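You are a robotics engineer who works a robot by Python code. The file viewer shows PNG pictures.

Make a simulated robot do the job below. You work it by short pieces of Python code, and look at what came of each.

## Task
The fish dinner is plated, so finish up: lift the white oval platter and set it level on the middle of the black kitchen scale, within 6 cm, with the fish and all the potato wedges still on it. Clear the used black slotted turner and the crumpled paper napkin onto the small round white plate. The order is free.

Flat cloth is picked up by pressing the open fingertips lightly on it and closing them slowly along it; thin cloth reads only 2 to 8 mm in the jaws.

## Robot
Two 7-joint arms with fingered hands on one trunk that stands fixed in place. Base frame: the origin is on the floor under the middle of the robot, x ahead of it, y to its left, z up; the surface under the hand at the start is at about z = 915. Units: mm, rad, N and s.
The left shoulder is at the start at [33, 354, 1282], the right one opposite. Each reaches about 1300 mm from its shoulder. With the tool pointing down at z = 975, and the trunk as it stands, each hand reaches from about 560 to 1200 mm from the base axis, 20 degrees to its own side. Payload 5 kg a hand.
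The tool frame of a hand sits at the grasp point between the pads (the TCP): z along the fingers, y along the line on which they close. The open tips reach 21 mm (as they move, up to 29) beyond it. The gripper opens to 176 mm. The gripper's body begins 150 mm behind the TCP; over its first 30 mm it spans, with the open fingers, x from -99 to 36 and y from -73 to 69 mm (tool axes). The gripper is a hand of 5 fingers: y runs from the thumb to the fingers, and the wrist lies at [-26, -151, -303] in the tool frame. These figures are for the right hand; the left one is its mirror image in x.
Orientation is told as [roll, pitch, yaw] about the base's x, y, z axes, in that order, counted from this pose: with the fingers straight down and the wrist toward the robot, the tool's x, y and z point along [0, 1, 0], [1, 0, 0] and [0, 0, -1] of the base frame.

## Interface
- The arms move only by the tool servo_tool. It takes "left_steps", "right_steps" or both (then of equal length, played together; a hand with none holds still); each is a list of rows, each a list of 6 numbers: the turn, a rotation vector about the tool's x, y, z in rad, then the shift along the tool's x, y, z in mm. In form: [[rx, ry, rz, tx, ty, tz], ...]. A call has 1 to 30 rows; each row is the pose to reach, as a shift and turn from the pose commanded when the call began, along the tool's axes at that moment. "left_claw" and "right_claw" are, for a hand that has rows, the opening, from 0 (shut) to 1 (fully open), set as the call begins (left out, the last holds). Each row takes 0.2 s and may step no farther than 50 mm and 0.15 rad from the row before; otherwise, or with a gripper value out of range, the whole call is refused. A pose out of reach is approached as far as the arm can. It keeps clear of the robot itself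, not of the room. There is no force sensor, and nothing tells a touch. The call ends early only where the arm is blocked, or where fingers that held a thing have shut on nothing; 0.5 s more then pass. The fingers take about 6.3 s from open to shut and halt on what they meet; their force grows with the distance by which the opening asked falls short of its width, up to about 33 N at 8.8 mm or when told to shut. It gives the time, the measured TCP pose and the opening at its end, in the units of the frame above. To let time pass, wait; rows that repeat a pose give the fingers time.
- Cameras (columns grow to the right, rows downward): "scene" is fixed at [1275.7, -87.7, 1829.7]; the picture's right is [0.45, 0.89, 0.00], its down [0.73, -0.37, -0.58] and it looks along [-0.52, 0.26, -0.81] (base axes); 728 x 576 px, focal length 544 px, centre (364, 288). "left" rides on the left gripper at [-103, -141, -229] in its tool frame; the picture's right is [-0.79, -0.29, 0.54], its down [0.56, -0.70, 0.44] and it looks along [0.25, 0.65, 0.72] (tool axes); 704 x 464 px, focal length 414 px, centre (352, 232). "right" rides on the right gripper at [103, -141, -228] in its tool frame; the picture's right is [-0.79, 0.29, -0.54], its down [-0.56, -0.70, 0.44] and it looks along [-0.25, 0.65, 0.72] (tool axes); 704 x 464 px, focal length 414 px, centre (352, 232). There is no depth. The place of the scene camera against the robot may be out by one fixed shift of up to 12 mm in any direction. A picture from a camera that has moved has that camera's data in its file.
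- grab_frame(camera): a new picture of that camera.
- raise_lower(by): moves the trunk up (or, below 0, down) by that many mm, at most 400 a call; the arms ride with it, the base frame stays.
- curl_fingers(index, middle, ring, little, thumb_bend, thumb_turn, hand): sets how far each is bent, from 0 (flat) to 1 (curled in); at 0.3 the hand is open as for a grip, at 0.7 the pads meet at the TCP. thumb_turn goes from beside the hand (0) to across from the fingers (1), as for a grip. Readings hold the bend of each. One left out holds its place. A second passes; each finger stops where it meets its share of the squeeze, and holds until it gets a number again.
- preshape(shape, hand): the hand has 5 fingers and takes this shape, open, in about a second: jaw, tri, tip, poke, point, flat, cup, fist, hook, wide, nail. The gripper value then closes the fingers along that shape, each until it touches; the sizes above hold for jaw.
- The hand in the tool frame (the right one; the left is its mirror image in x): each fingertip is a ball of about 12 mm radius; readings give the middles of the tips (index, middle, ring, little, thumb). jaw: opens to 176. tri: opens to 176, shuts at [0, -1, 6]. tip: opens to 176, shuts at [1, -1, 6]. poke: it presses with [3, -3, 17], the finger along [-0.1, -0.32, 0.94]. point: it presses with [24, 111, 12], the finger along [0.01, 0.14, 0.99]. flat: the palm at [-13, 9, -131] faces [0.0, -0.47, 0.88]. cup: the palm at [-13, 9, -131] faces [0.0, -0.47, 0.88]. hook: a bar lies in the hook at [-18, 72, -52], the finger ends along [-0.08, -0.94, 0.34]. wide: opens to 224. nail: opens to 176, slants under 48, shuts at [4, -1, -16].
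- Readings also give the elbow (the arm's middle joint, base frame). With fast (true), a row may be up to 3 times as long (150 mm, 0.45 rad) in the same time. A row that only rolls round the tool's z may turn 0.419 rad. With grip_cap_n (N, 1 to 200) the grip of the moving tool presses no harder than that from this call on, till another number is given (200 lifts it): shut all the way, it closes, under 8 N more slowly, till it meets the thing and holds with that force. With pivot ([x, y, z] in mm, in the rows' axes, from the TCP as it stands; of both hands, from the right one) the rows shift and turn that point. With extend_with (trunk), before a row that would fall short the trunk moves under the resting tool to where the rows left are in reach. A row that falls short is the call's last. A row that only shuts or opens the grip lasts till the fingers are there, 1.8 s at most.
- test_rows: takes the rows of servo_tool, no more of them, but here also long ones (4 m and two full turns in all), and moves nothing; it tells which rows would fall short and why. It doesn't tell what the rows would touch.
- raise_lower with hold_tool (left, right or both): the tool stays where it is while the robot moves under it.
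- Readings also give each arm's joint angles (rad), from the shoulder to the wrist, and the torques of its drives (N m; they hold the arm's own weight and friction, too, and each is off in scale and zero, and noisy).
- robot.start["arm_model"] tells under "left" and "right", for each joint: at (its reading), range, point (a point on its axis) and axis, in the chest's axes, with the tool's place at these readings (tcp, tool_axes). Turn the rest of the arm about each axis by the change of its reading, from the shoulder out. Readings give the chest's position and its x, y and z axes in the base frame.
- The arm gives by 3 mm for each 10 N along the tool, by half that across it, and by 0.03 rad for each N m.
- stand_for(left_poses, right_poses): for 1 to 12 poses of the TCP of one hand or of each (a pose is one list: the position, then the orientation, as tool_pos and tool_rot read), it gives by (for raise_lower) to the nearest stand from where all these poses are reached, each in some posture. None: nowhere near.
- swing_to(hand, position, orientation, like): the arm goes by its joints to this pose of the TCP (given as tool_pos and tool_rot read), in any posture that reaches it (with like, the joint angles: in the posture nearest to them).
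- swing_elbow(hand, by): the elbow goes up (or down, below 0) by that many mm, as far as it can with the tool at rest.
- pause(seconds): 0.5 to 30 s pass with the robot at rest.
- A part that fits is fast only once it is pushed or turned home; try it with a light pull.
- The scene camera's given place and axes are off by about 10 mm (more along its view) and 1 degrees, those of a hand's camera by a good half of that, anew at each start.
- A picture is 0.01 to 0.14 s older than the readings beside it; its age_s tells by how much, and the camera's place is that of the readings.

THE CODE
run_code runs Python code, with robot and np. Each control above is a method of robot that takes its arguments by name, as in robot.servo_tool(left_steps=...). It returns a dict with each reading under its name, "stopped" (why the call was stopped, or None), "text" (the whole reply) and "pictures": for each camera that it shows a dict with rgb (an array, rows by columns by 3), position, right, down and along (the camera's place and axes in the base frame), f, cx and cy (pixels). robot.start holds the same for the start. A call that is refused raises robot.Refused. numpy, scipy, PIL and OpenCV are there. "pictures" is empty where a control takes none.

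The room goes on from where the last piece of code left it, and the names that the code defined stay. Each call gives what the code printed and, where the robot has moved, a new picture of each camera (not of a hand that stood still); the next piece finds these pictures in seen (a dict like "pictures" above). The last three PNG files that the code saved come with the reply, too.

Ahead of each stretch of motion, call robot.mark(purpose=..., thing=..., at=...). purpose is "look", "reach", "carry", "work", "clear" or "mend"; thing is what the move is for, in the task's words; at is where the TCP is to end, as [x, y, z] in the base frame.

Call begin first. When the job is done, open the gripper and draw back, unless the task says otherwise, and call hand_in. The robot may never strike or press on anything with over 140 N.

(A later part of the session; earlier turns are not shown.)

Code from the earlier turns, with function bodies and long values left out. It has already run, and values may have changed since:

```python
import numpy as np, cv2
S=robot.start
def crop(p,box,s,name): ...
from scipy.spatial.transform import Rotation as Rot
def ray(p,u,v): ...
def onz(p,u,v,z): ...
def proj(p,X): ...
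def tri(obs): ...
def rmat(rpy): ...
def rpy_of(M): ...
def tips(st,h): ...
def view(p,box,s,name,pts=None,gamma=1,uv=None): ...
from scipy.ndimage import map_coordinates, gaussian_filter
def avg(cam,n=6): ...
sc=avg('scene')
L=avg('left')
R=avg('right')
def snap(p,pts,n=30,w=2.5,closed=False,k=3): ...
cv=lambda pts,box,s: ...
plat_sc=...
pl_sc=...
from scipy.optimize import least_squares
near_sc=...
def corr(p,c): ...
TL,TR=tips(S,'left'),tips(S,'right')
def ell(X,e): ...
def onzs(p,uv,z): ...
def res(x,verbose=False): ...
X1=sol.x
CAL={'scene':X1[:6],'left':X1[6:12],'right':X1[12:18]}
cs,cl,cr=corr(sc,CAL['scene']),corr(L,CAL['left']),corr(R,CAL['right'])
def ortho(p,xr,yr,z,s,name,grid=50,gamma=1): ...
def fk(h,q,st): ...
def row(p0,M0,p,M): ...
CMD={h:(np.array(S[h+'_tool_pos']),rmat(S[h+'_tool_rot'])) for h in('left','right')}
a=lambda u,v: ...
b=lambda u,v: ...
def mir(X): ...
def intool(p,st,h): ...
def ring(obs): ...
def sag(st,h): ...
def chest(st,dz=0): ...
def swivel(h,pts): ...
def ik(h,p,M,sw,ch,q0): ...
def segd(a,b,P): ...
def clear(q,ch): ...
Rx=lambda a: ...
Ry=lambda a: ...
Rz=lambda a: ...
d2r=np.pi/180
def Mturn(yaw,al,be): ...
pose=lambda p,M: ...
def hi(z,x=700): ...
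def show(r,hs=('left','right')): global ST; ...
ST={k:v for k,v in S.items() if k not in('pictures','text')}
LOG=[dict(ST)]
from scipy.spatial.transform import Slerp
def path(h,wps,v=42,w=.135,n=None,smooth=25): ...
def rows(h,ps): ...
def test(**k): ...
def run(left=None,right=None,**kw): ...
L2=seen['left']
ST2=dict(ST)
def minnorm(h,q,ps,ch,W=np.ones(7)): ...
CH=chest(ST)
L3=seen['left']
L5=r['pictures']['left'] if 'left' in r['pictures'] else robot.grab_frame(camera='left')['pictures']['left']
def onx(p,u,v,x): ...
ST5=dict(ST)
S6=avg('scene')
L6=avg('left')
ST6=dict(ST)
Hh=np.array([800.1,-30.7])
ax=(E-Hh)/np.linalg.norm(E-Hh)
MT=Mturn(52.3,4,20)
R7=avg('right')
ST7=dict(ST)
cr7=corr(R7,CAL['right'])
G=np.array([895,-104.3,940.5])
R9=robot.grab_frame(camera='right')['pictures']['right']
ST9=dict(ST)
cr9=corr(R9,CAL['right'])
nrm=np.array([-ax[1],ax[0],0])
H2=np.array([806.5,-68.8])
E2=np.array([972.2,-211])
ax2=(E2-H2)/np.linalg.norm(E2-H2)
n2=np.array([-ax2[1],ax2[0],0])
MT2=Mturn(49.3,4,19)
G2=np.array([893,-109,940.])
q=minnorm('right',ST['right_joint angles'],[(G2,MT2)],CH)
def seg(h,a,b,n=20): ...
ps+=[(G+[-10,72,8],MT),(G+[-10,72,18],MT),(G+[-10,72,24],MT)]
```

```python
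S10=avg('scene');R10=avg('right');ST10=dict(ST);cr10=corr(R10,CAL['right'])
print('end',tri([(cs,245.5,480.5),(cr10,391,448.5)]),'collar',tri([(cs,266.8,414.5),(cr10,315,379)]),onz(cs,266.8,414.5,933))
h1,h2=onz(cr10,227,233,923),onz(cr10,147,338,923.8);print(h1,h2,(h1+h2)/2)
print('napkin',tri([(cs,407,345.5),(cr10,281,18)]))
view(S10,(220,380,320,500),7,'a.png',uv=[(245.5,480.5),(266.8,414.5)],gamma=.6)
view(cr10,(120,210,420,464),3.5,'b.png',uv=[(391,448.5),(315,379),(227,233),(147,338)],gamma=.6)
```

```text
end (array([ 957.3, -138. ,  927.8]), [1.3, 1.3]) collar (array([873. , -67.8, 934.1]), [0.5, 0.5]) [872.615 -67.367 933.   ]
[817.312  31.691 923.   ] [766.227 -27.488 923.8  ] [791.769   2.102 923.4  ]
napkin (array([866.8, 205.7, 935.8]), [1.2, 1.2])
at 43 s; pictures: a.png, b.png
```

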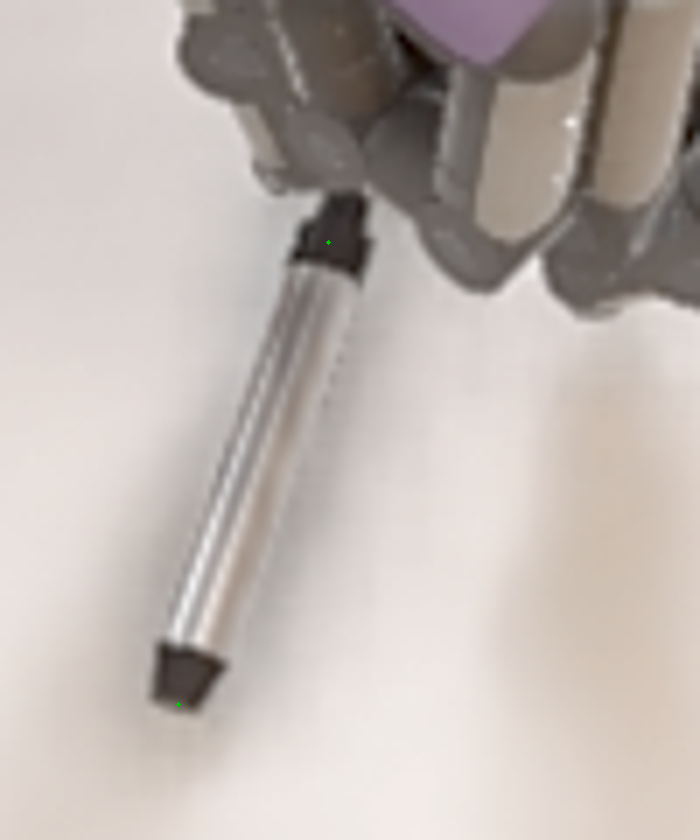

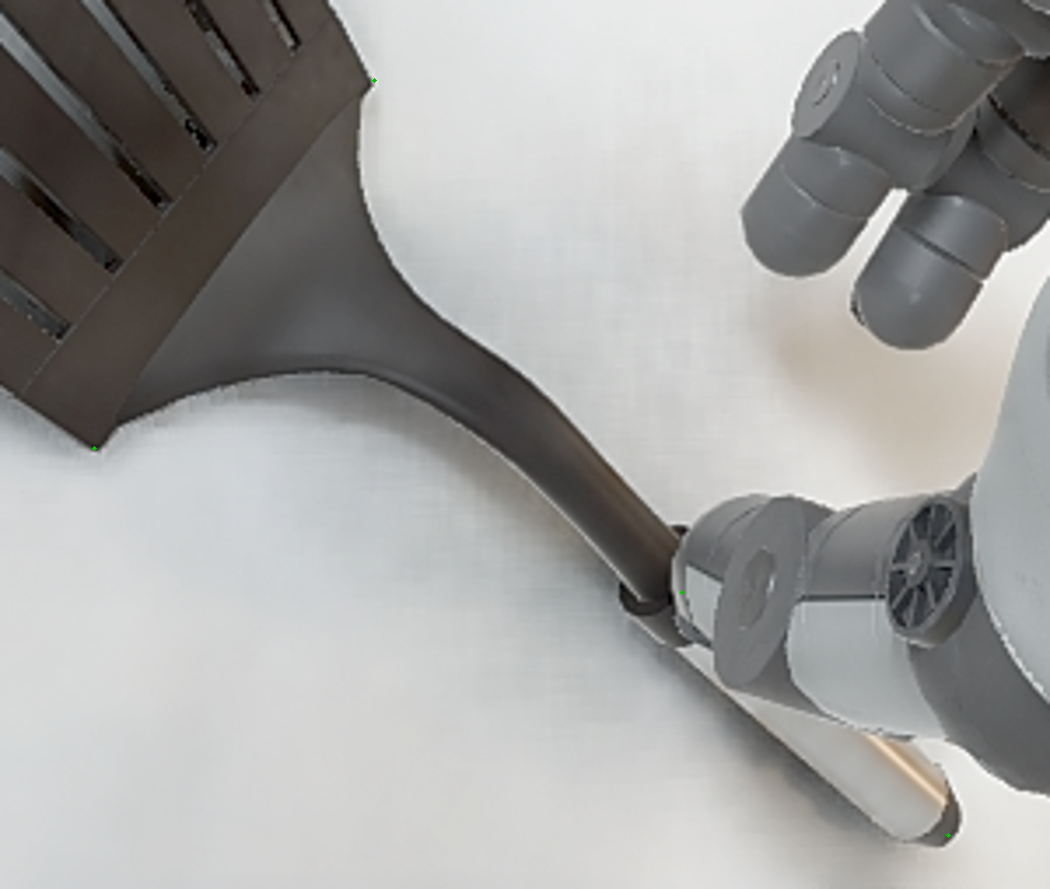

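```python
G=np.array([883.2,-76.4,939.3])
for al,be in((0,15),(1,16),(2,18)):
    q=minnorm('right',ST['right_joint angles'],path('right',[(G,Mturn(49.8,al,be))]),CH);print(q,clear(q,CH))
MT=Mturn(49.8,.5,16)
ps=path('right',[(G+[0,0,27],MT),(G,MT)],v=14,smooth=15)
q=minnorm('right',ST['right_joint angles'],ps,CH);print(clear(q,CH));assert clear(q,CH)[1]>=86
robot.mark(purpose='reach',thing='black slotted turner',at=[883,-76,939])
r=run(right=ps);print(clear(ST['right_joint angles'],CH),tips(ST,'right'))
```

```text
[ 0.715  0.159 -0.636  1.473  0.46  -1.261 -0.303] [173, 100, 152]
[ 0.721  0.153 -0.649  1.471  0.437 -1.274 -0.294] [172, 105, 160]
[ 0.725  0.149 -0.67   1.477  0.398 -1.284 -0.28 ] [172, 113, 170]
[173, 104, 157]
t 44.5 stopped None chest [22.0, -0.0, 1462.9] [0.9998, 0.0, -0.0207]
right [883.5, -75.1, 941.9] [-0.277, 0.006, 0.866] gap 46.1 bend [0.59, 0.59, 0.95, 0.96, 0.6, 1.0] 
  q [0.75, 0.19, -0.705, 1.47, 0.48, -1.239, -0.253] elbow [373.9, -423.4, 1117.9] sw 35 
  tau [70.41, -8.02, 20.2, 30.6, 0.07, 4.5, -0.1] 
  tips [[15.3, 35.8, 6.7], [-14.9, 36.3, 6.7], [-44.2, -11.6, -97.3], [-63.7, -15.6, -108.0], [0.0, -37.0, 6.2]]
right err [0.3 1.3 2.6] [ 0.003  0.    -0.001]
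[170, 97, 158] [[ 896.838  -39.531  931.057]
 [ 919.321  -57.933  939.312]
 [ 888.512  -93.758 1047.646]
 [ 898.04  -106.99  1063.295]
 [ 860.797 -104.41   936.158]]
at 45 s; pictures: scene, right
```

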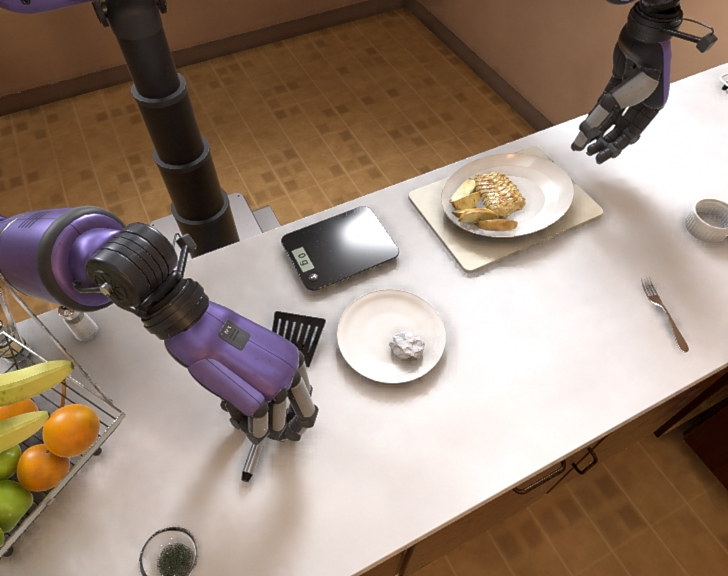

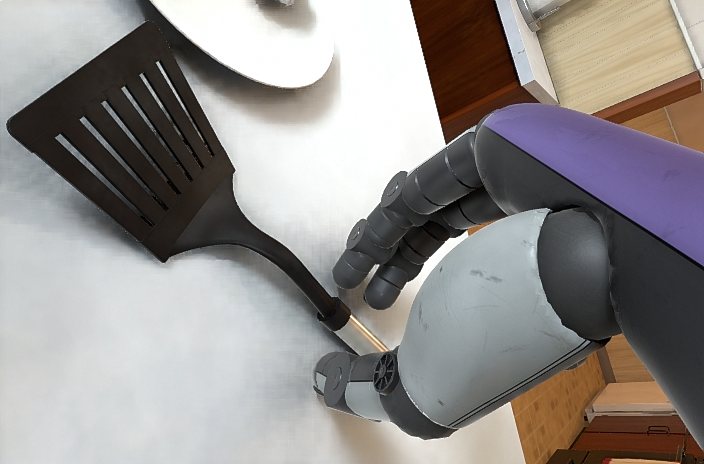

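```python
r=run(right=[(G+[0,-.5,-1.5],MT),(G+[0,-.5,-1.5],MT)],right_claw=0,grip_cap_n=20);print(tips(ST,'right'))
R11=robot.grab_frame(camera='right')['pictures']['right'];ST11=dict(ST)
view(R11,(200,200,440,420),4,'b.png',gamma=.7)
```

```text
t 45.4 stopped None chest [22.0, 0.2, 1462.9] [0.9998, 0.0, -0.0207]
right [883.4, -75.2, 941.9] [-0.276, -0.004, 0.866] gap 21.8 bend [0.63, 0.65, 0.95, 0.96, 0.65, 1.0] 
  q [0.745, 0.192, -0.7, 1.473, 0.482, -1.234, -0.251] elbow [376.9, -427.1, 1117.7] sw 34 
  tau [65.78, -7.14, 19.62, 27.18, -0.23, 3.01, -0.15] 
  tips [[14.8, 24.8, 8.4], [-15.6, 23.0, 7.5], [-44.2, -11.6, -97.3], [-63.7, -15.6, -108.0], [1.2, -25.5, 5.8]]
right err [0.2 1.7 4.1] [ 0.012 -0.006 -0.001]
[[ 890.395  -48.529  929.884]
 [ 911.299  -68.72   939.027]
 [ 887.808  -94.732 1047.515]
 [ 897.247 -108.093 1063.108]
 [ 867.219  -94.882  935.891]]
at 46 s; pictures: scene, right, b.png
```

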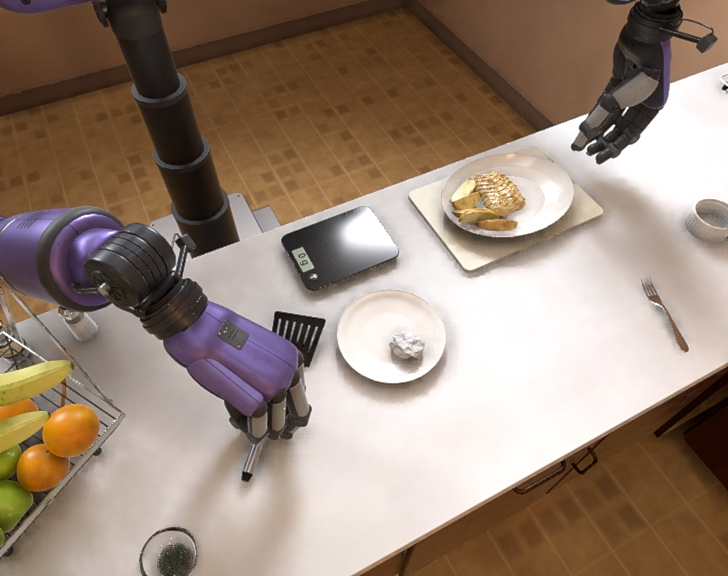

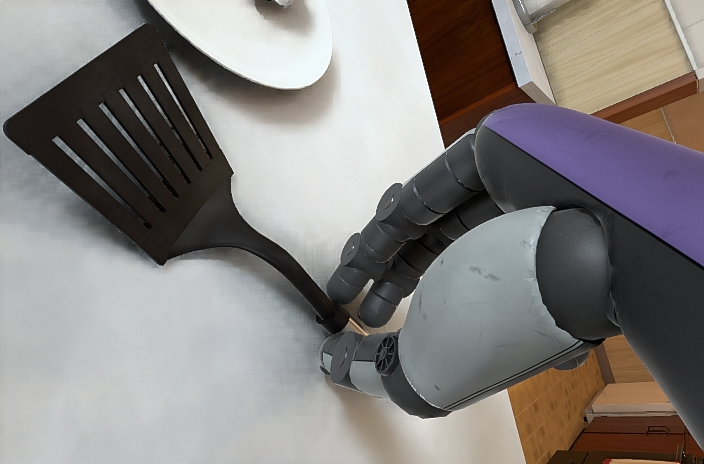

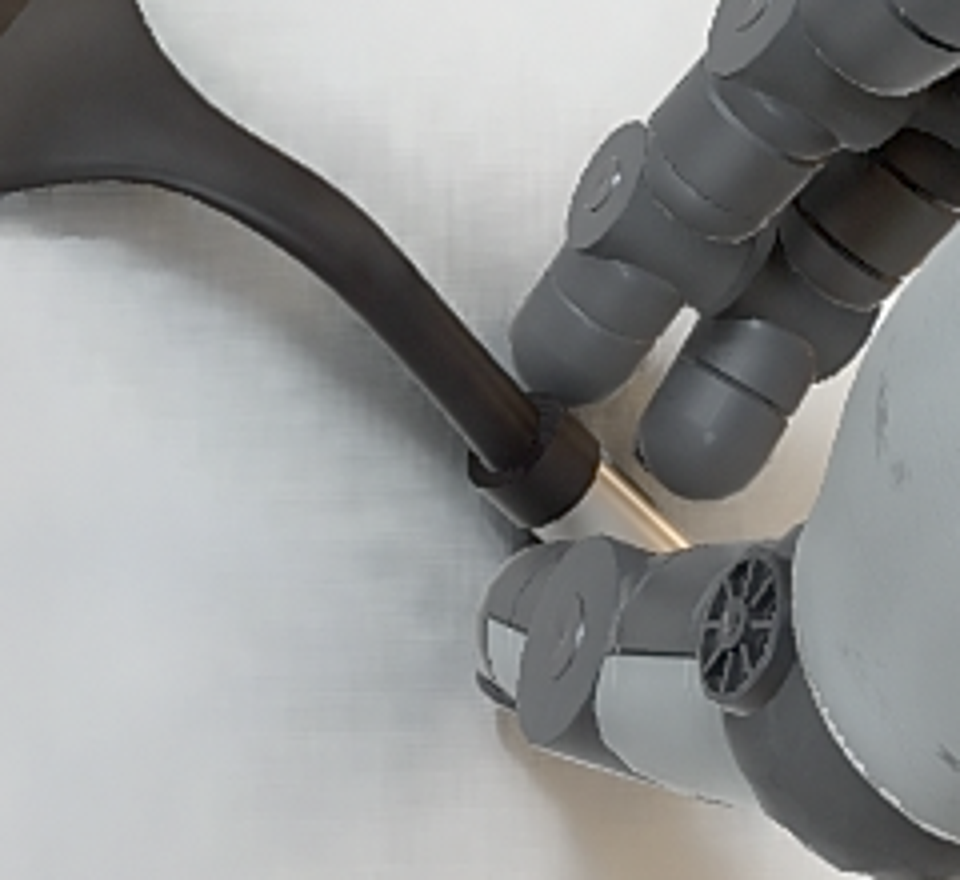

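```python
r=run(right=[(G+[0,0,1.5],MT),(G+[0,0,2],MT)]);print(tips(ST,'right'));ST11=dict(ST);R11=robot.grab_frame(camera='right')['pictures']['right']
assert ST['right_finger_gap']>8
robot.mark(purpose='carry',thing='black slotted turner',at=[818,143,962])
r=run(right=path('right',[(G+[0,6,65],MT)],v=16))
R12=robot.grab_frame(camera='right')['pictures']['right'];ST12=dict(ST)
view(R11,(0,0,440,420),2,'a.png',gamma=.7);view(R12,(0,0,440,420),2,'b.png',gamma=.7)
```

```text
t 46.5 stopped None chest [22.3, -0.0, 1462.8] [0.9998, 0.0, -0.0209]
right [883.1, -75.2, 941.6] [-0.277, 0.006, 0.869] gap 10.6 bend [0.66, 0.69, 0.97, 0.98, 0.67, 1.0] 
  q [0.75, 0.192, -0.703, 1.47, 0.483, -1.241, -0.253] elbow [375.9, -428.1, 1115.5] sw 35 
  tau [73.26, -9.84, 19.95, 30.0, -0.46, 4.42, -0.06] 
  tips [[15.2, 20.1, 7.1], [-14.6, 13.5, 7.0], [-44.2, -11.3, -102.3], [-64.7, -14.2, -113.4], [0.3, -19.7, 5.5]]
right err [-0.1  1.2  0.3] [0.003 0.    0.002]
[[ 886.351  -51.715  930.493]
 [ 903.991  -75.205  938.779]
 [ 887.336  -92.709 1052.154]
 [ 898.268 -105.62  1068.454]
 [ 871.29   -91.054  936.346]]
t 47.7 stopped stopped in row 5 (right hand): the held thing left the tool; the commanded pose is now the measured one chest [22.4, 0.2, 1462.9] [0.9998, 0.0, -0.021]
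right [884.4, -70.9, 997.0] [-0.279, 0.006, 0.869] gap 0.0 bend [0.7, 0.71, 0.95, 0.96, 0.7, 1.0] 
  q [0.801, 0.183, -0.691, 1.513, 0.499, -1.328, -0.234] elbow [391.7, -421.3, 1137.4] sw 34 
  tau [74.55, -9.08, 21.01, 29.24, -0.34, 4.76, -0.01] 
  tips [[14.8, 10.0, 7.2], [-16.0, 8.1, 7.0], [-42.8, -12.3, -96.6], [-64.3, -14.7, -108.6], [-0.3, -11.0, 5.3]]
right err [ 1.2 -0.5 -7.3] [ 0.002 -0.001  0.002]
time_s: 47.7
left_tool_pos: [666.6, 769.7, 1017.9]
left_tool_rot: [0.002, 0.628, 1.575]
left_finger_gap: 70.9
left_shape: jaw
left_bend: [0.54, 0.54, 0.54, 0.54, 0.54, 1.0]
left_fingertips: [[-10.8, 48.5, 6.4], [18.8, 47.6, 7.0], [48.2, 49.6, -0.3], [73.8, 51.6, -20.9], [0.4, -48.9, 5.1]]
left_joint angles: [0.545, 1.138, -0.333, 1.445, 1.148, -1.742, 1.592]
left_joint torques: [37.78, 43.76, 31.81, 15.91, -1.15, 0.19, -0.32]
left_elbow: [166.6, 800.9, 1292.4]
right_tool_pos: [884.4, -70.9, 997.0]
right_tool_rot: [-0.279, 0.006, 0.869]
right_finger_gap: 0.0
right_shape: tri
right_bend: [0.7, 0.71, 0.95, 0.96, 0.7, 1.0]
right_fingertips: [[14.8, 10.0, 7.2], [-16.0, 8.1, 7.0], [-42.8, -12.3, -96.6], [-64.3, -14.7, -108.6], [-0.3, -11.0, 5.3]]
right_joint angles: [0.801, 0.183, -0.691, 1.513, 0.499, -1.328, -0.234]
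right_joint torques: [74.55, -9.08, 21.01, 29.24, -0.34, 4.76, -0.01]
right_elbow: [391.7, -421.3, 1137.4]
right joints allow a turn about the tool's z of: [1.745, -1.396]
trunk travel left (down, up): [-621.0, 180.0]
chest position: [22.4, 0.2, 1462.9]
chest axes: [[0.9998, 0.0, -0.021], [0.0, 1.0, -0.0003], [0.021, 0.0003, 0.9998]]
stopped in row 5 (right hand): the held thing left the tool; the commanded pose is now the measured one
Traceback (most recent call last):
  File "code37", line 5, in <module>
    r=run(right=path('right',[(G+[0,6,65],MT)],v=16))
  File "code17", line 31, in run
    if r['stopped']: print(r['text']);raise RuntimeError('stopped')
                                      ^^^^^^^^^^^^^^^^^^^^^^^^^^^^^
RuntimeError: stopped
at 48 s; pictures: scene, right
```

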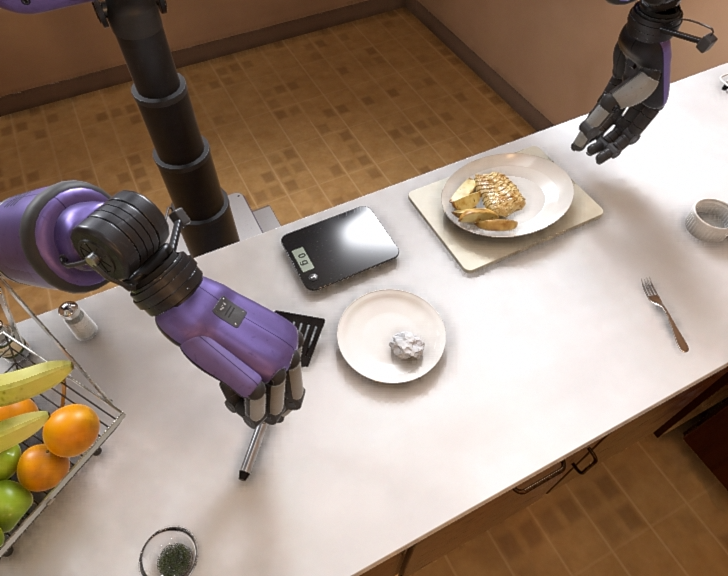

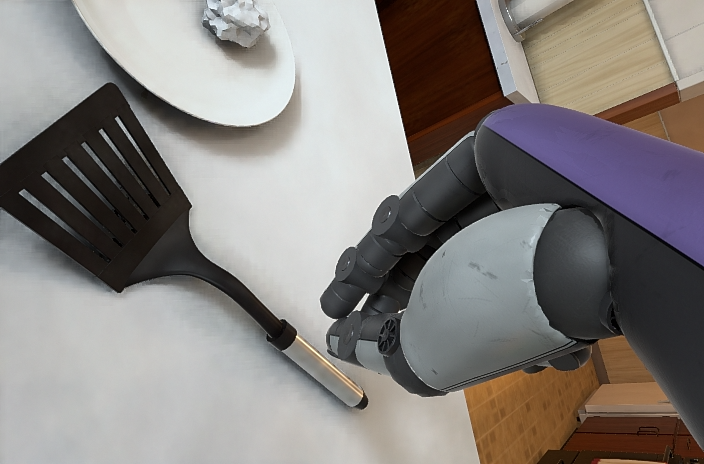

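```python
CMD['right']=(np.array(ST['right_tool_pos']),rmat(ST['right_tool_rot']))
S12=avg('scene');R12=avg('right');ST12=dict(ST);cr12=corr(R12,CAL['right'])
view(R12,(100,180,390,430),4.5,'a.png',gamma=.6)
view(R11,(200,200,440,420),4,'b.png',gamma=.7)
view(sc,(215,310,320,505),6,'c.png',gamma=.6)
```

```text
at 48 s; pictures: a.png, b.png, c.png
```

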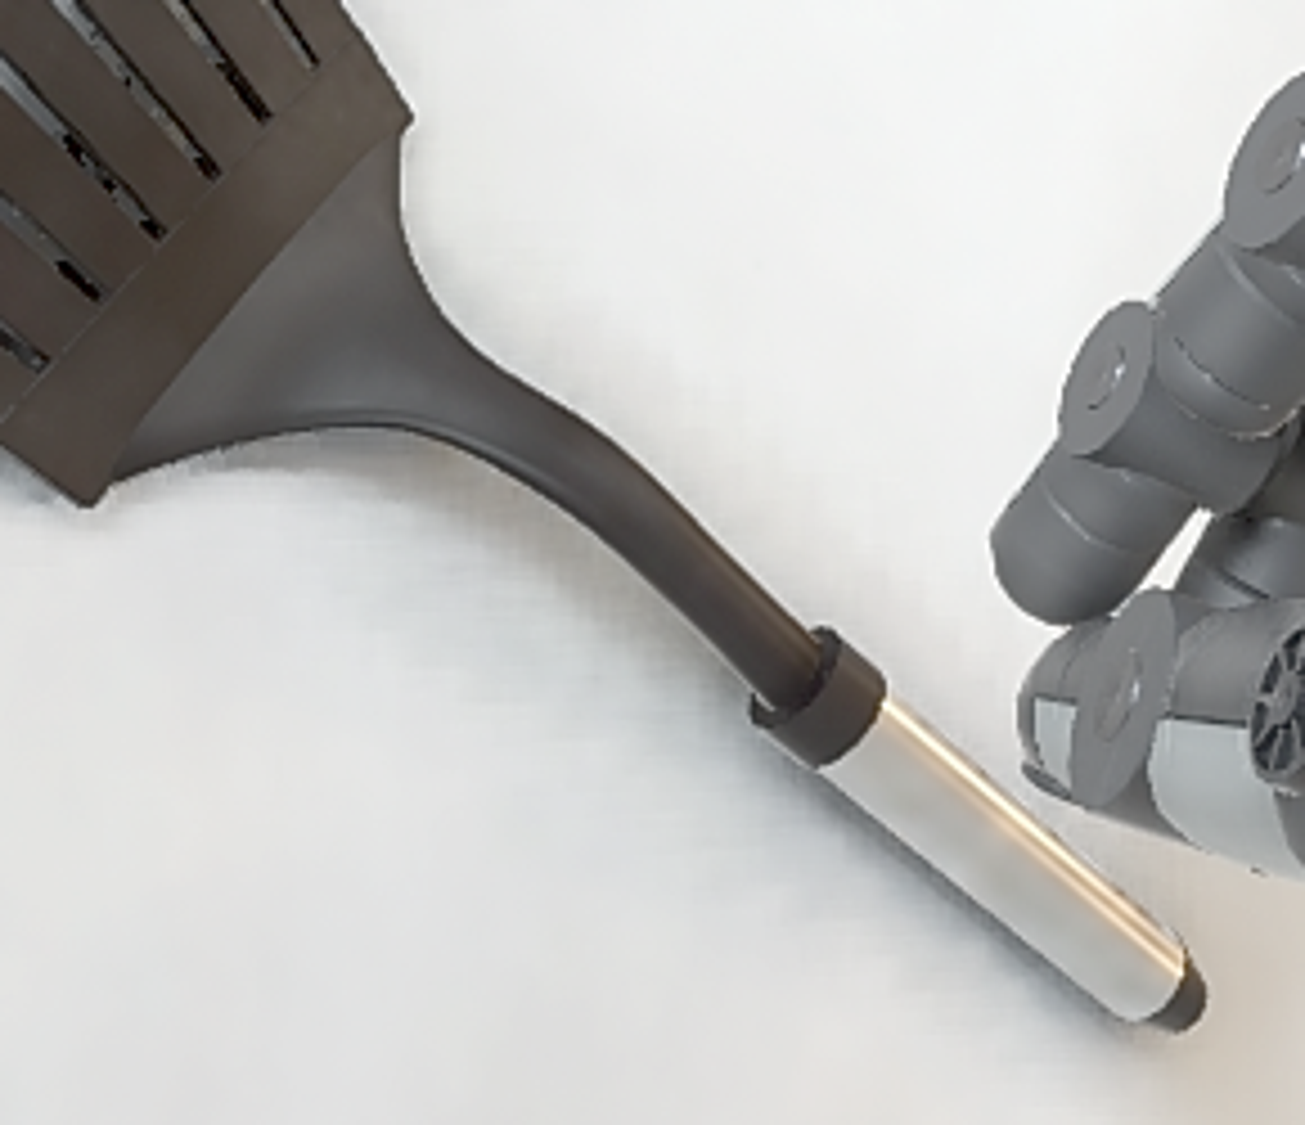

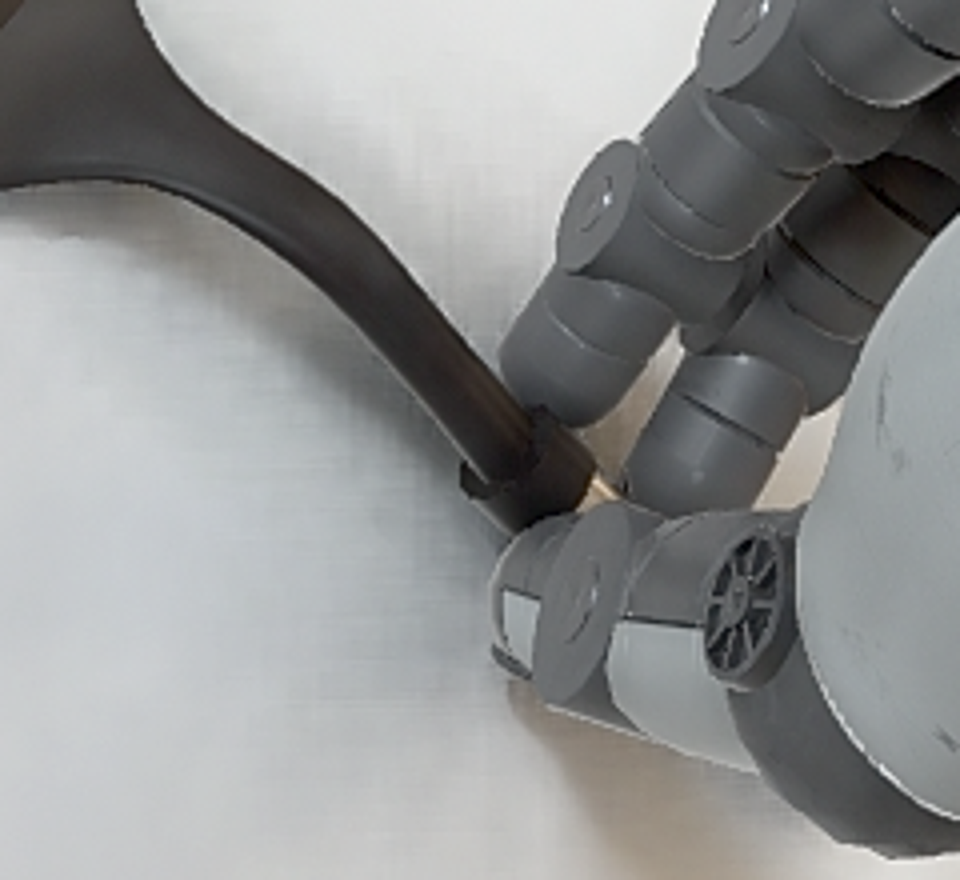

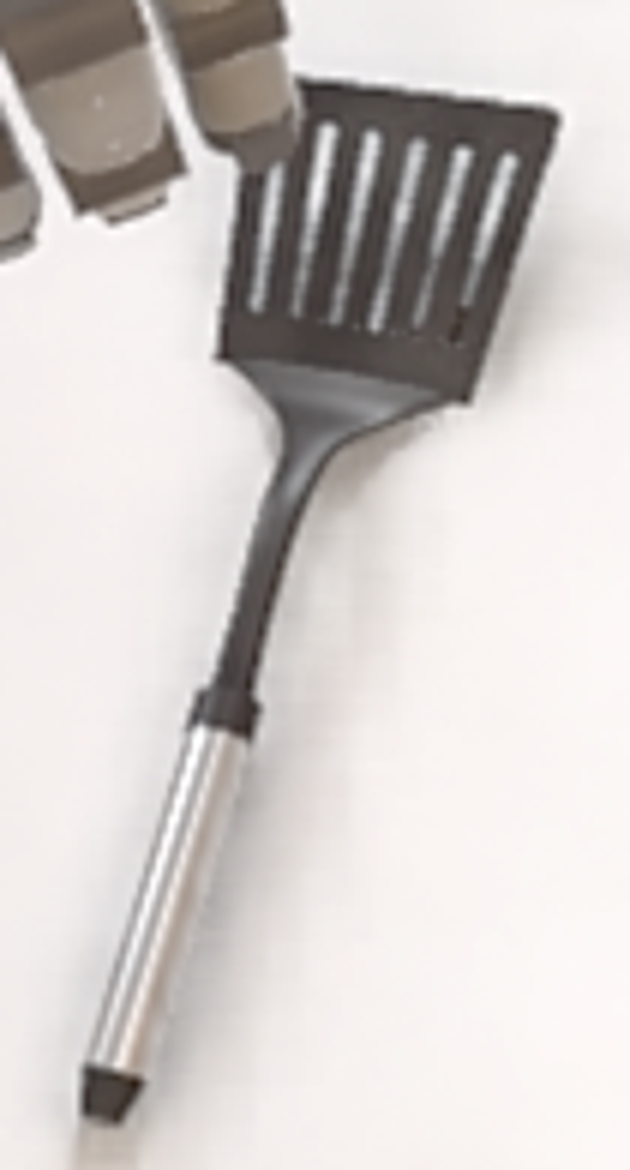

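```python
c45=lambda pts:cv(pts,(100,180),4.5)
up=snap(R12,c45([(410,255),(445,320),(500,370),(570,412),(640,470),(720,558),(795,625)]),40,1.5)
lo=snap(R12,c45([(250,440),(340,428),(420,436),(500,470),(590,530),(680,615),(745,685)]),40,1.5)
hc=c45([(413,117),(88,507)]);col=c45([(819,696)])[0];en=c45([(1183,1008)])[0]
view(S12,(220,400,290,490),10,'a.png',gamma=.6,uv=[(243,478.5)])
print('end',tri([(cs,243,478.5),(cr12,*en)]))
H3=(onz(cr12,*hc[0],922.5)+onz(cr12,*hc[1],922.5))/2;C3=onz(cr12,*col,933.5);print(H3,C3,np.linalg.norm((C3-H3)[:2]))
ax3=(C3-H3)[:2];ax3/=np.linalg.norm(ax3);n3=np.array([-ax3[1],ax3[0]]);print(np.degrees(np.arctan2(ax3[1],ax3[0])))
def lat(e,z,s):
    X=onzs(cr12,e,z)[:,:2]-H3[:2];ss=87+X@ax3
    return np.interp(s,ss,X@n3,left=np.nan,right=np.nan)
for s in range(110,190,6):
    zs=np.arange(925,955,.25);m=np.array([lat(up,z,s)+lat(lo,z,s) for z in zs])
    if np.all(np.isnan(m)): continue
    z=zs[np.nanargmin(np.abs(m))];print(s,z,round(lat(up,z,s)-lat(lo,z,s),1),round(np.nanmin(np.abs(m)),1))
# collar face outline in the plane across the handle
A3=np.r_[ax3,-.06];A3/=np.linalg.norm(A3)
for u,v in c45([(750,705),(757,723),(790,718),(822,688),(838,650),(826,627),(812,632),(752,692)]):
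    o,d=ray(cr12,u,v);X=o+d*(((C3-5*A3)-o)@A3)/(d@A3);print(((X[:2]-H3[:2])@n3).round(1),X[2].round(1),end=' | ')
```

```text
end (array([ 952.8, -140.4,  928.1]), [1.2, 1.2])
[790.547  -0.692 922.5  ] [871.599 -71.243 933.5  ] 107.45621621151021
-41.03768412911721
110 932.5 19.5 0.1
116 935.25 15.7 0.1
122 938.0 14.3 0.1
128 940.0 14.1 0.0
134 941.5 14.0 0.1
140 941.75 13.8 0.0
146 941.5 13.6 0.1
152 940.75 13.5 0.1
158 939.5 13.2 0.1
164 938.25 12.8 0.1
170 937.25 12.8 0.0
176 936.25 13.3 0.0
182 932.25 14.1 3.7
-4.1 923.8 | -7.9 928.2 | -7.7 936.3 | -2.5 940.9 | 4.9 940.3 | 10.3 934.1 | 9.7 931.0 | -1.4 922.6 |
at 48 s; pictures: a.png
```

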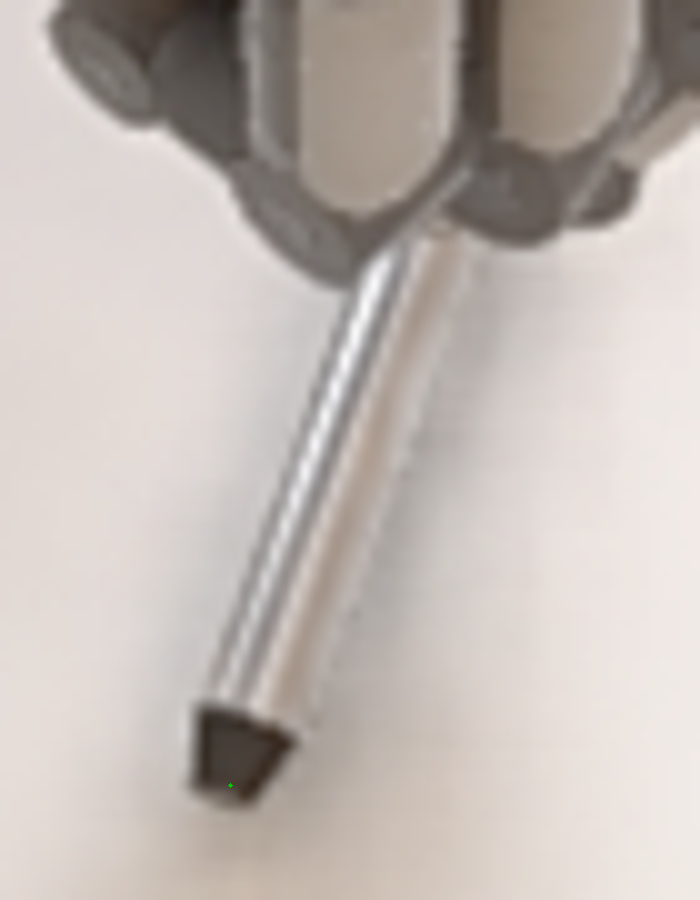

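```python
def snapcurve(p,X,w=4,thr=12):
    uv=proj(p,X);ok=((X-p['position'])@p['along']>50)&(uv[:,0]>6)&(uv[:,0]<p['rgb'].shape[1]-6)&(uv[:,1]>6)&(uv[:,1]<p['rgb'].shape[0]-6)
    d=np.gradient(uv,axis=0);d/=np.linalg.norm(d,axis=1)[:,None];g=p['rgb'].astype(float).mean(2);s=np.arange(-w,w+.01,.1);out=[]
    for a,e in zip(uv[ok],d[ok]):
        b=np.array([-e[1],e[0]]);pr=0
        for o in(-1.5,0,1.5):
            f=lambda ss: map_coordinates(g,[(a[1]+ss*b[1]+o*e[1])-.5,(a[0]+ss*b[0]+o*e[0])-.5],order=1,mode='nearest')
            pr=pr+(f(s+.6)-f(s-.6))/3
        i=np.argmax(np.abs(pr))
        if abs(pr[i])>thr and 2<i<len(s)-3 and f(s).max()>150: out.append(a+b*s[i])
    return np.array(out).reshape(-1,2)
th=np.linspace(0,2*np.pi,90);circ=np.c_[832.1+99.45*np.cos(th),193.2+99.45*np.sin(th),937.4+0*th]
oval=np.c_[647.6+118.3*np.cos(th),579+152.5*np.sin(th),959.2+0*th]
yy=np.linspace(-500,1300,90);farl=np.c_[1152+.002*yy,yy,916+0*yy];nearl=np.c_[475.2+.002*yy,yy,916+0*yy]
def nohand(h,uv):
    u=uv[:,0] if h=='right' else 704-uv[:,0]
    return uv[~((u>(310 if h=='right' else 275))&(uv[:,1]>np.interp(u,[275,330,470,704],[290,215,85,85])))]
V={'L0':('left',L),'R0':('right',R),'L2':('left',L2),'L3':('left',L3),'L5':('left',L5),'L6':('left',L6),'R7':('right',R7),'R9':('right',R9),'R10':('right',R10),'R11':('right',R11),'R12':('right',R12)}
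ED={}
for k,(h,p) in V.items():
    c=corr(p,CAL[h]);ED[k]={n_:nohand(h,snapcurve(c,X)) for n_,X in(('plate',circ),('oval',oval),('far',farl),('near',nearl))}
    print(k,{a_:len(b_) for a_,b_ in ED[k].items()})
ED['S']={'plate':pl_sc,'oval':plat_sc,'far':snapcurve(cs,farl,1.5),'near':near_sc}
bd=np.vstack([np.linspace([770,400,928],[770,758,928],20),np.linspace([520,758,928],[770,758,928],15)])
view(corr(L6,CAL['left']),(280,200,704,464),3,'a.png',np.vstack([oval,bd,tips(ST6,'left')]),uv=ED['L6']['oval'])
view(corr(S6,CAL['scene']),(540,70,680,180),8,'b.png',tips(ST6,'left'),gamma=.6)
view(cr12,(50,0,480,330),3,'c.png',np.vstack([circ,farl,tips(ST12,'right')]),uv=np.vstack([ED['R12']['plate'],ED['R12']['far']]))
```

```text
L0 {'plate': 41, 'oval': 39, 'far': 23, 'near': 0}
R0 {'plate': 59, 'oval': 0, 'far': 23, 'near': 0}
L2 {'plate': 0, 'oval': 0, 'far': 17, 'near': 0}
L3 {'plate': 0, 'oval': 0, 'far': 12, 'near': 0}
L5 {'plate': 34, 'oval': 0, 'far': 13, 'near': 0}
L6 {'plate': 0, 'oval': 20, 'far': 0, 'near': 6}
R7 {'plate': 36, 'oval': 0, 'far': 10, 'near': 0}
R9 {'plate': 20, 'oval': 0, 'far': 8, 'near': 0}
R10 {'plate': 37, 'oval': 0, 'far': 8, 'near': 0}
R11 {'plate': 30, 'oval': 0, 'far': 8, 'near': 0}
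R12 {'plate': 39, 'oval': 0, 'far': 11, 'near': 0}
at 48 s; pictures: a.png, b.png, c.png
```

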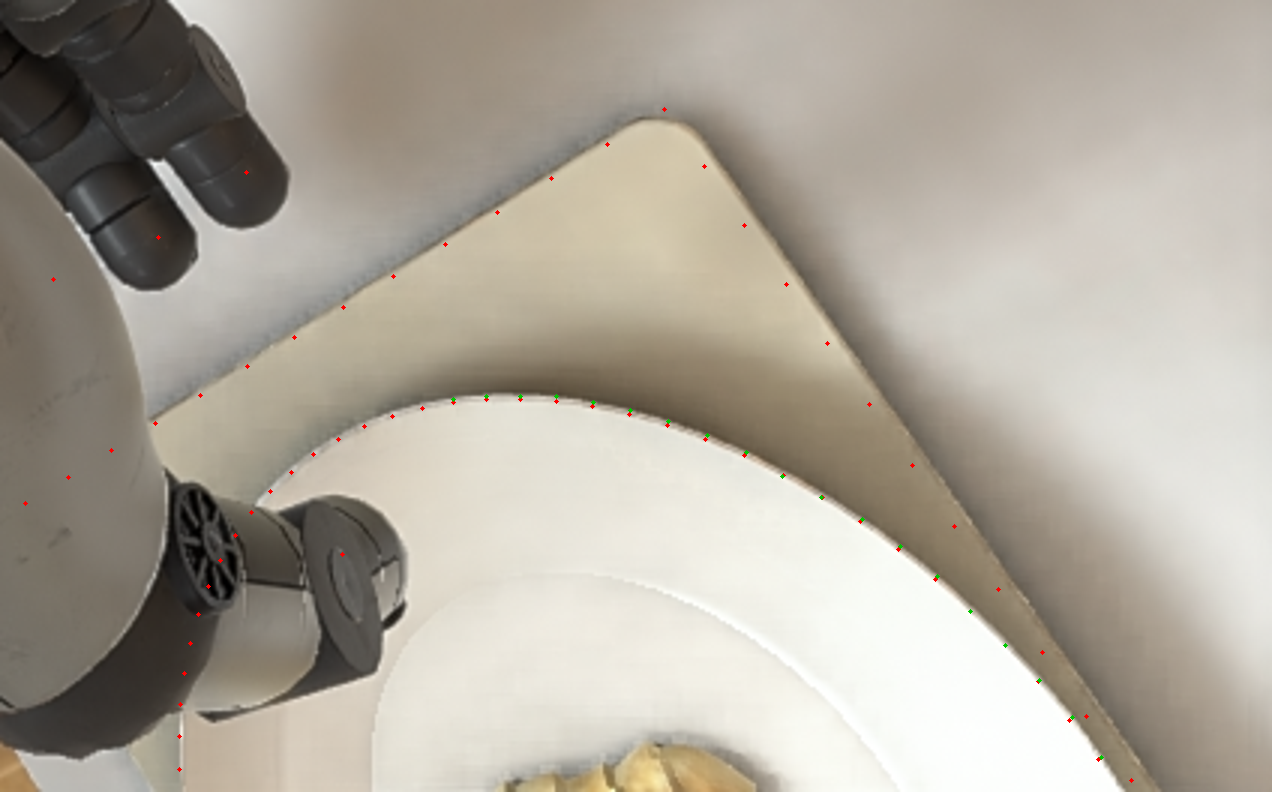

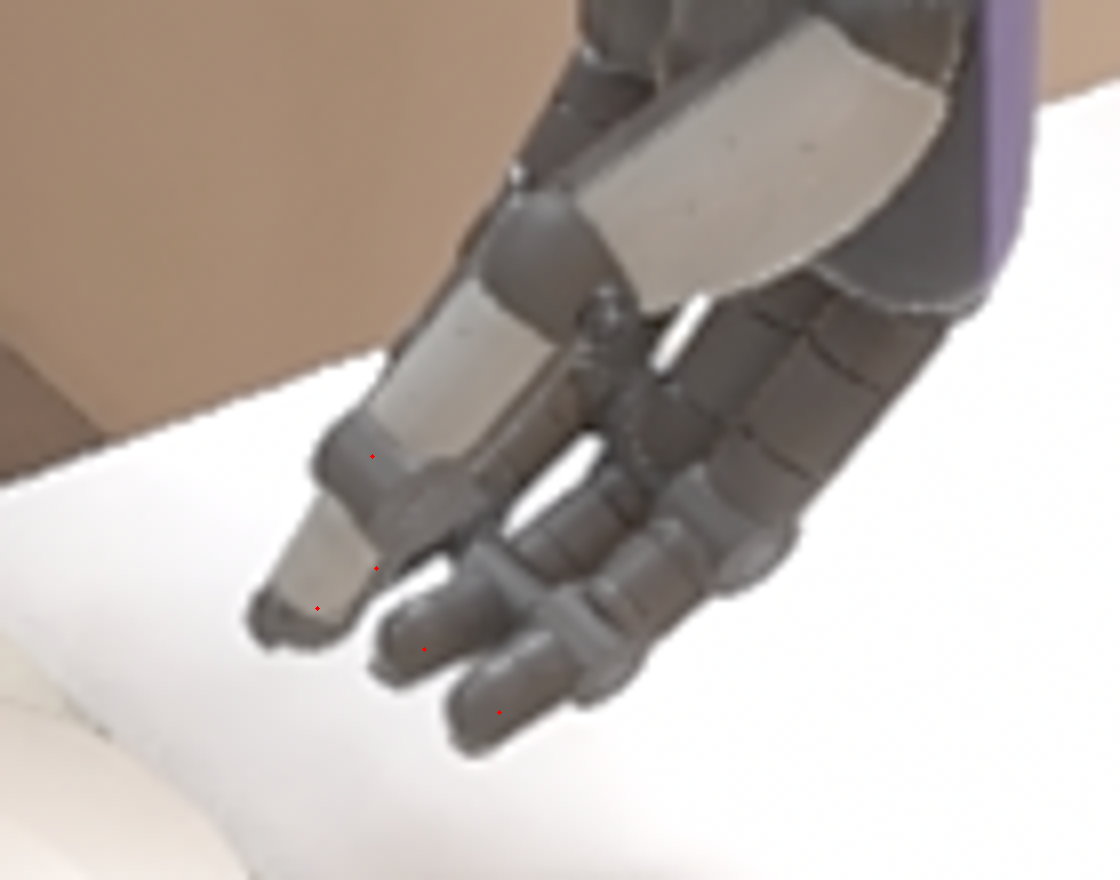

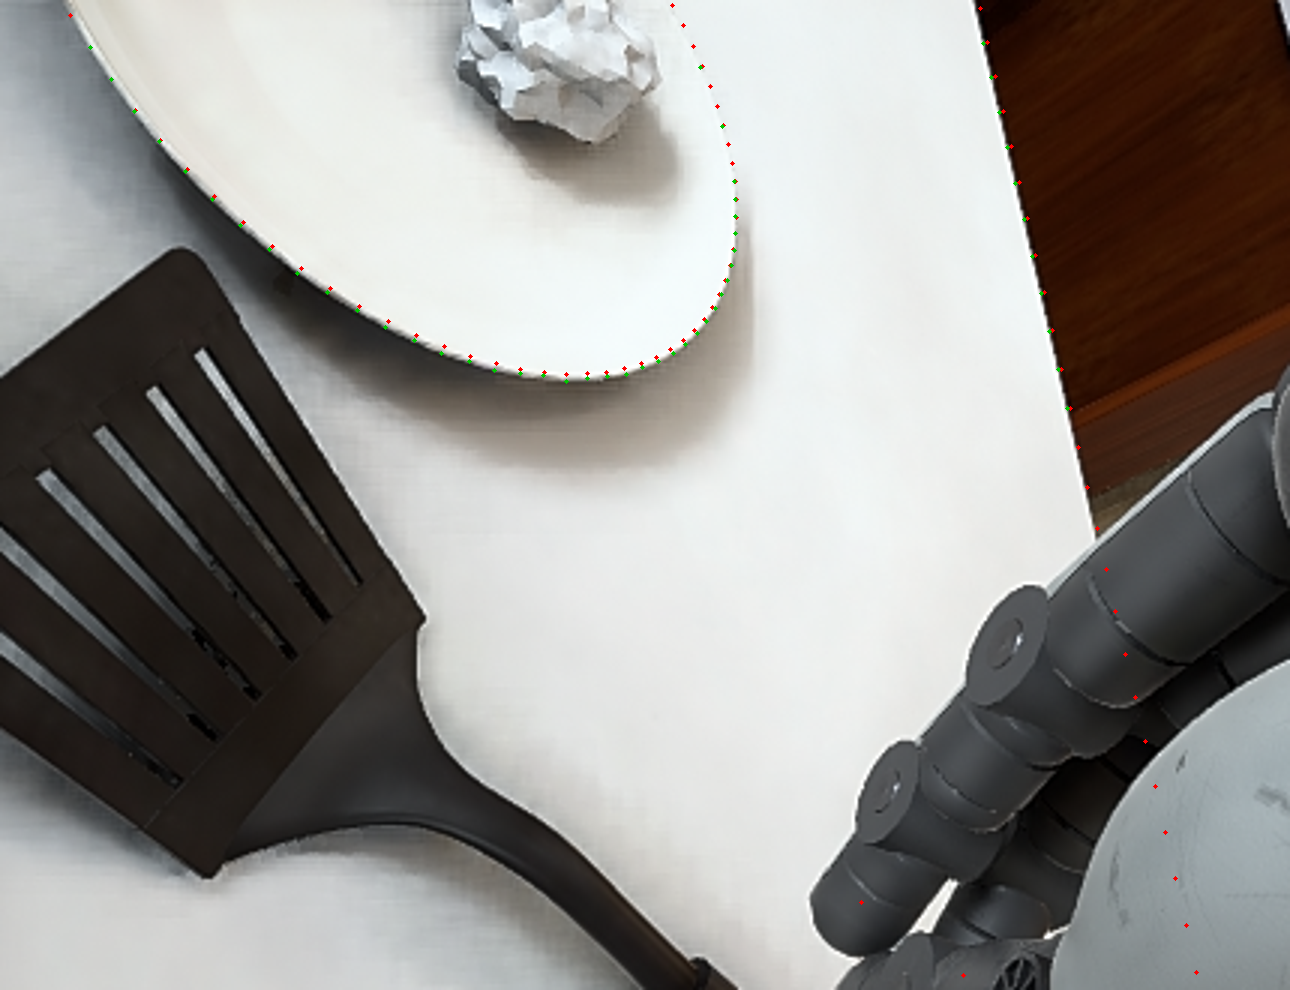

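```python
def onzv(p,uv,z):
    uv=np.asarray(uv,float);d=p['along']+np.outer(uv[:,0]-p['cx'],p['right'])/p['f']+np.outer(uv[:,1]-p['cy'],p['down'])/p['f']
    return p['position']+d*((z-p['position'][2])/d[:,2])[:,None]
def curved(p,X,uv):
    c=proj(p,X);ok=(X-p['position'])@p['along']>30;c=c[ok]
    t=np.gradient(c,axis=0);t/=np.linalg.norm(t,axis=1)[:,None]
    i=np.argmin(((uv[:,None]-c[None])**2).sum(2),1);d=uv-c[i]
    return d[:,0]*t[i,1]-d[:,1]*t[i,0]
ED['L6']['oval']=cv([(258,500),(310,452),(390,412),(500,394),(600,401),(700,432),(820,493),(935,574),(1040,678),(1130,776),(181,740)],(280,200),3)
ED['L6']['bx']=snap(L6,cv([(720,165),(1140,765)],(280,200),3),12,1.5,k=1)
ED['L6']['by']=snap(L6,cv([(180,402),(610,136)],(280,200),3),12,1.5,k=1)
ED['L0']['bx']=snap(L,cv([(490,195),(670,85)],(340,200),3),8,1.5,k=1)
ED['L0']['by0']=snap(L,cv([(750,98),(1070,438)],(340,200),3),10,1.5,k=1)
ED['S']['bx']=cv([(450,737),(600,668),(760,595),(900,537),(1040,478)],(390,120),5)
ED['S']['by0']=cv([(110,405),(200,525),(280,630),(360,733)],(390,120),5)
ED['S']['by']=cv([(950,330),(1000,383),(1045,432)],(390,120),5)
TO=[('S',TL[4],(509.7,82)),('S',TL[0],(573.5,146.3)),('S',TL[1],(588,141.7)),('S',TR[0],(255.8,330)),('S',TR[3],(185.3,339.7)),('S',TR[2],(213.7,345.3)),
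('S',tips(ST2,'left')[4],(533.6,343.6)),('S',tips(ST6,'left')[0],(540+491/8,70+710/8)),('S',tips(ST6,'left')[1],(540+417/8,70+640/8)),('S',tips(ST6,'left')[4],(540+308/8,70+600/8))]
TH=[('right',S['right_fingertips'][i],u) for i,u in enumerate([(373.6,217.6),(400.6,237),(431.6,250.6)])]+[('left',S['left_fingertips'][i],u) for i,u in enumerate([(343,213.4),(315.4,233.6),(284.2,246.6)])]
TH+=[('left',ST2['left_fingertips'][0],(355.75,248.75)),('left',ST2['left_fingertips'][1],(325.25,267.75)),('left',ST5['left_fingertips'][0],(361.25,260.5)),('left',ST5['left_fingertips'][1],(329.25,278.75)),
('right',ST7['right_fingertips'][0],(348.25,273.25)),('right',ST7['right_fingertips'][1],(380.75,294.5)),('right',ST9['right_fingertips'][0],(338.25,302)),('right',ST9['right_fingertips'][1],(372,323)),('right',ST12['right_fingertips'][0],(336.9,302.2))]
PO={'napkin':[('S',542.5,398.5),('L0',483.5,80),('R0',64,31),('L2',418.5,355.5)],
'bb1':[('S',293.5,377),('R0',217,320.5),('R7',194.3,201)],'bb2':[('S',250.8,369.6),('R0',244,382.3),('R7',126,288)],
'collar':[('S',252.4,428.3),('R0',307,315.2),('R7',278.5,326)],'w1':[('S',450.3,201),('L0',631.5,365.5)],'w3':[('S',452,212.3),('L0',623,327.5)],'w4':[('S',459,220),('L0',603.5,297.5)]}
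keys=list(V)
def cams(x):
    C={'S':corr(sc,x[:6])};C['S']['f']=sc['f']*(1+x[36])
    for i,k in enumerate(keys):
        h,p=V[k];C[k]=corr(p,(x[6:12] if h=='left' else x[12:18])+x[39+6*i:45+6*i]);C[k]['f']=p['f']*(1+x[37 if h=='left' else 38])
    return C
tf=np.linspace(0,2*np.pi,720);yf=np.linspace(-500,1300,30);one=np.ones(30)
def res2(x,verbose=False):
    C=cams(x);r={}
    r['prior']=np.r_[x[:3]/.012,x[3:5]/9,x[5]/20,x[6:9]/.007,x[9:12]/5,x[12:15]/.007,x[15:18]/5,x[36:39]/.005,(x[39:].reshape(-1,6)/[.0015,.0015,.0015,.5,.5,.5]).ravel()]
    r['ts']=np.concatenate([proj(C[k],X)-u for k,X,u in TO])/1.2
    o=[]
    for h,t,u in TH:
        c=corr(L if h=='left' else R,x[6:12] if h=='left' else x[12:18]);c['f']=L['f']*(1+x[37 if h=='left' else 38])
        o.append(proj(c,np.array(S[h+'_tool_pos'])+rmat(S[h+'_tool_rot'])@t)-u)
    r['th']=np.concatenate(o)/1.5
    for n,ob in PO.items():
        A=np.zeros((3,3));b=np.zeros(3)
        for c,u,v in ob:
            o,d=ray(C[c],u,v);M=np.eye(3)-np.outer(d,d);A+=M;b+=M@o
        X=np.linalg.solve(A,b)
        if verbose: print(n,X)
        r[n]=np.concatenate([proj(C[c],X)-(u,v) for c,u,v in ob])/.7
    pl=x[18:22];e=x[22:28];ed=x[28:32];b=x[32:36];c_,s_=np.cos(e[4]),np.sin(e[4])
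    G_={'plate':np.c_[pl[0]+pl[3]*np.cos(tf),pl[1]+pl[3]*np.sin(tf),pl[2]+0*tf],
    'oval':np.c_[e[0]+c_*e[2]*np.cos(tf)-s_*e[3]*np.sin(tf),e[1]+s_*e[2]*np.cos(tf)+c_*e[3]*np.sin(tf),e[5]+0*tf],
    'far':np.c_[ed[0]+ed[2]*yf,yf,ed[3]*one],'near':np.c_[ed[1]+ed[2]*yf,yf,ed[3]*one],
    'bx':np.c_[b[0]+ed[2]*(yf-580),yf,b[3]*one],'by':np.c_[yf,b[1]-ed[2]*(yf-650),b[3]*one],'by0':np.c_[yf,b[2]-ed[2]*(yf-650),b[3]*one]}
    for k,d in ED.items():
        for n,uv in d.items():
            if len(uv): r[k+n]=curved(C[k],G_[n],uv)/(.8 if n in('plate','oval') else .9)
    if verbose: print({k:float(np.sqrt(np.mean(np.square(v))).round(2)) for k,v in r.items()})
    return np.concatenate(list(r.values()))
x0=np.r_[X1,772,759,400,927,np.zeros(3+6*len(keys))]
sol=least_squares(res2,x0,loss='soft_l1',x_scale='jac',max_nfev=25);X2=sol.x
res2(X2,True);print(X2[:6],X2[6:12],X2[12:18],X2[18:22],X2[22:28],X2[28:32],X2[32:36],X2[36:39],sep='\n')
print(np.sqrt(np.diag(np.linalg.inv(sol.jac.T@sol.jac)))[18:39])
```

```text
napkin [1060.073  364.48   930.15 ]
bb1 [824.638  -0.108 919.731]
bb2 [776.66  -62.589 920.247]
collar [885.885 -97.678 931.747]
w1 [610.964 456.7   955.003]
w3 [641.573 441.723 956.322]
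w4 [671.481 438.802 963.231]
{'prior': 0.59, 'ts': 0.51, 'th': 0.53, 'napkin': 0.67, 'bb1': 0.41, 'bb2': 0.39, 'collar': 0.24, 'w1': 0.64, 'w3': 0.44, 'w4': 0.47, 'L0plate': 0.17, 'L0oval': 0.33, 'L0far': 0.25, 'L0bx': 0.22, 'L0by0': 0.15, 'R0plate': 0.26, 'R0far': 0.16, 'L2far': 0.18, 'L3far': 0.11, 'L5plate': 0.42, 'L5far': 0.21, 'L6oval': 1.42, 'L6near': 0.1, 'L6bx': 0.36, 'L6by': 0.23, 'R7plate': 0.37, 'R7far': 0.23, 'R9plate': 0.59, 'R9far': 0.17, 'R10plate': 0.5, 'R10far': 0.06, 'R11plate': 0.66, 'R11far': 0.07, 'R12plate': 0.38, 'R12far': 0.06, 'Splate': 0.4, 'Soval': 0.53, 'Sfar': 0.1, 'Snear': 0.12, 'Sbx': 0.75, 'Sby0': 0.71, 'Sby': 0.77}
[-0.011 -0.001  0.001  0.977  0.668 31.588]
[-0.008 -0.001 -0.002 -8.37   0.928 -0.058]
[ 0.001  0.002  0.008 -3.775 -0.016  2.447]
[832.851 193.731 935.554  99.65 ]
[648.405 579.903 118.122 152.833   0.015 957.976]
[1153.606  477.956    0.     914.529]
[773.233 759.102 400.202 926.726]
[-0.001  0.003 -0.002]
[0.618 0.485 0.765 0.169 0.632 0.519 0.318 0.419 0.007 0.856 1.089 1.416 0.001 0.976 0.604 0.768 0.62  1.16  0.005 0.004 0.004]
at 48 s; pictures: none, as the robot has not moved
```

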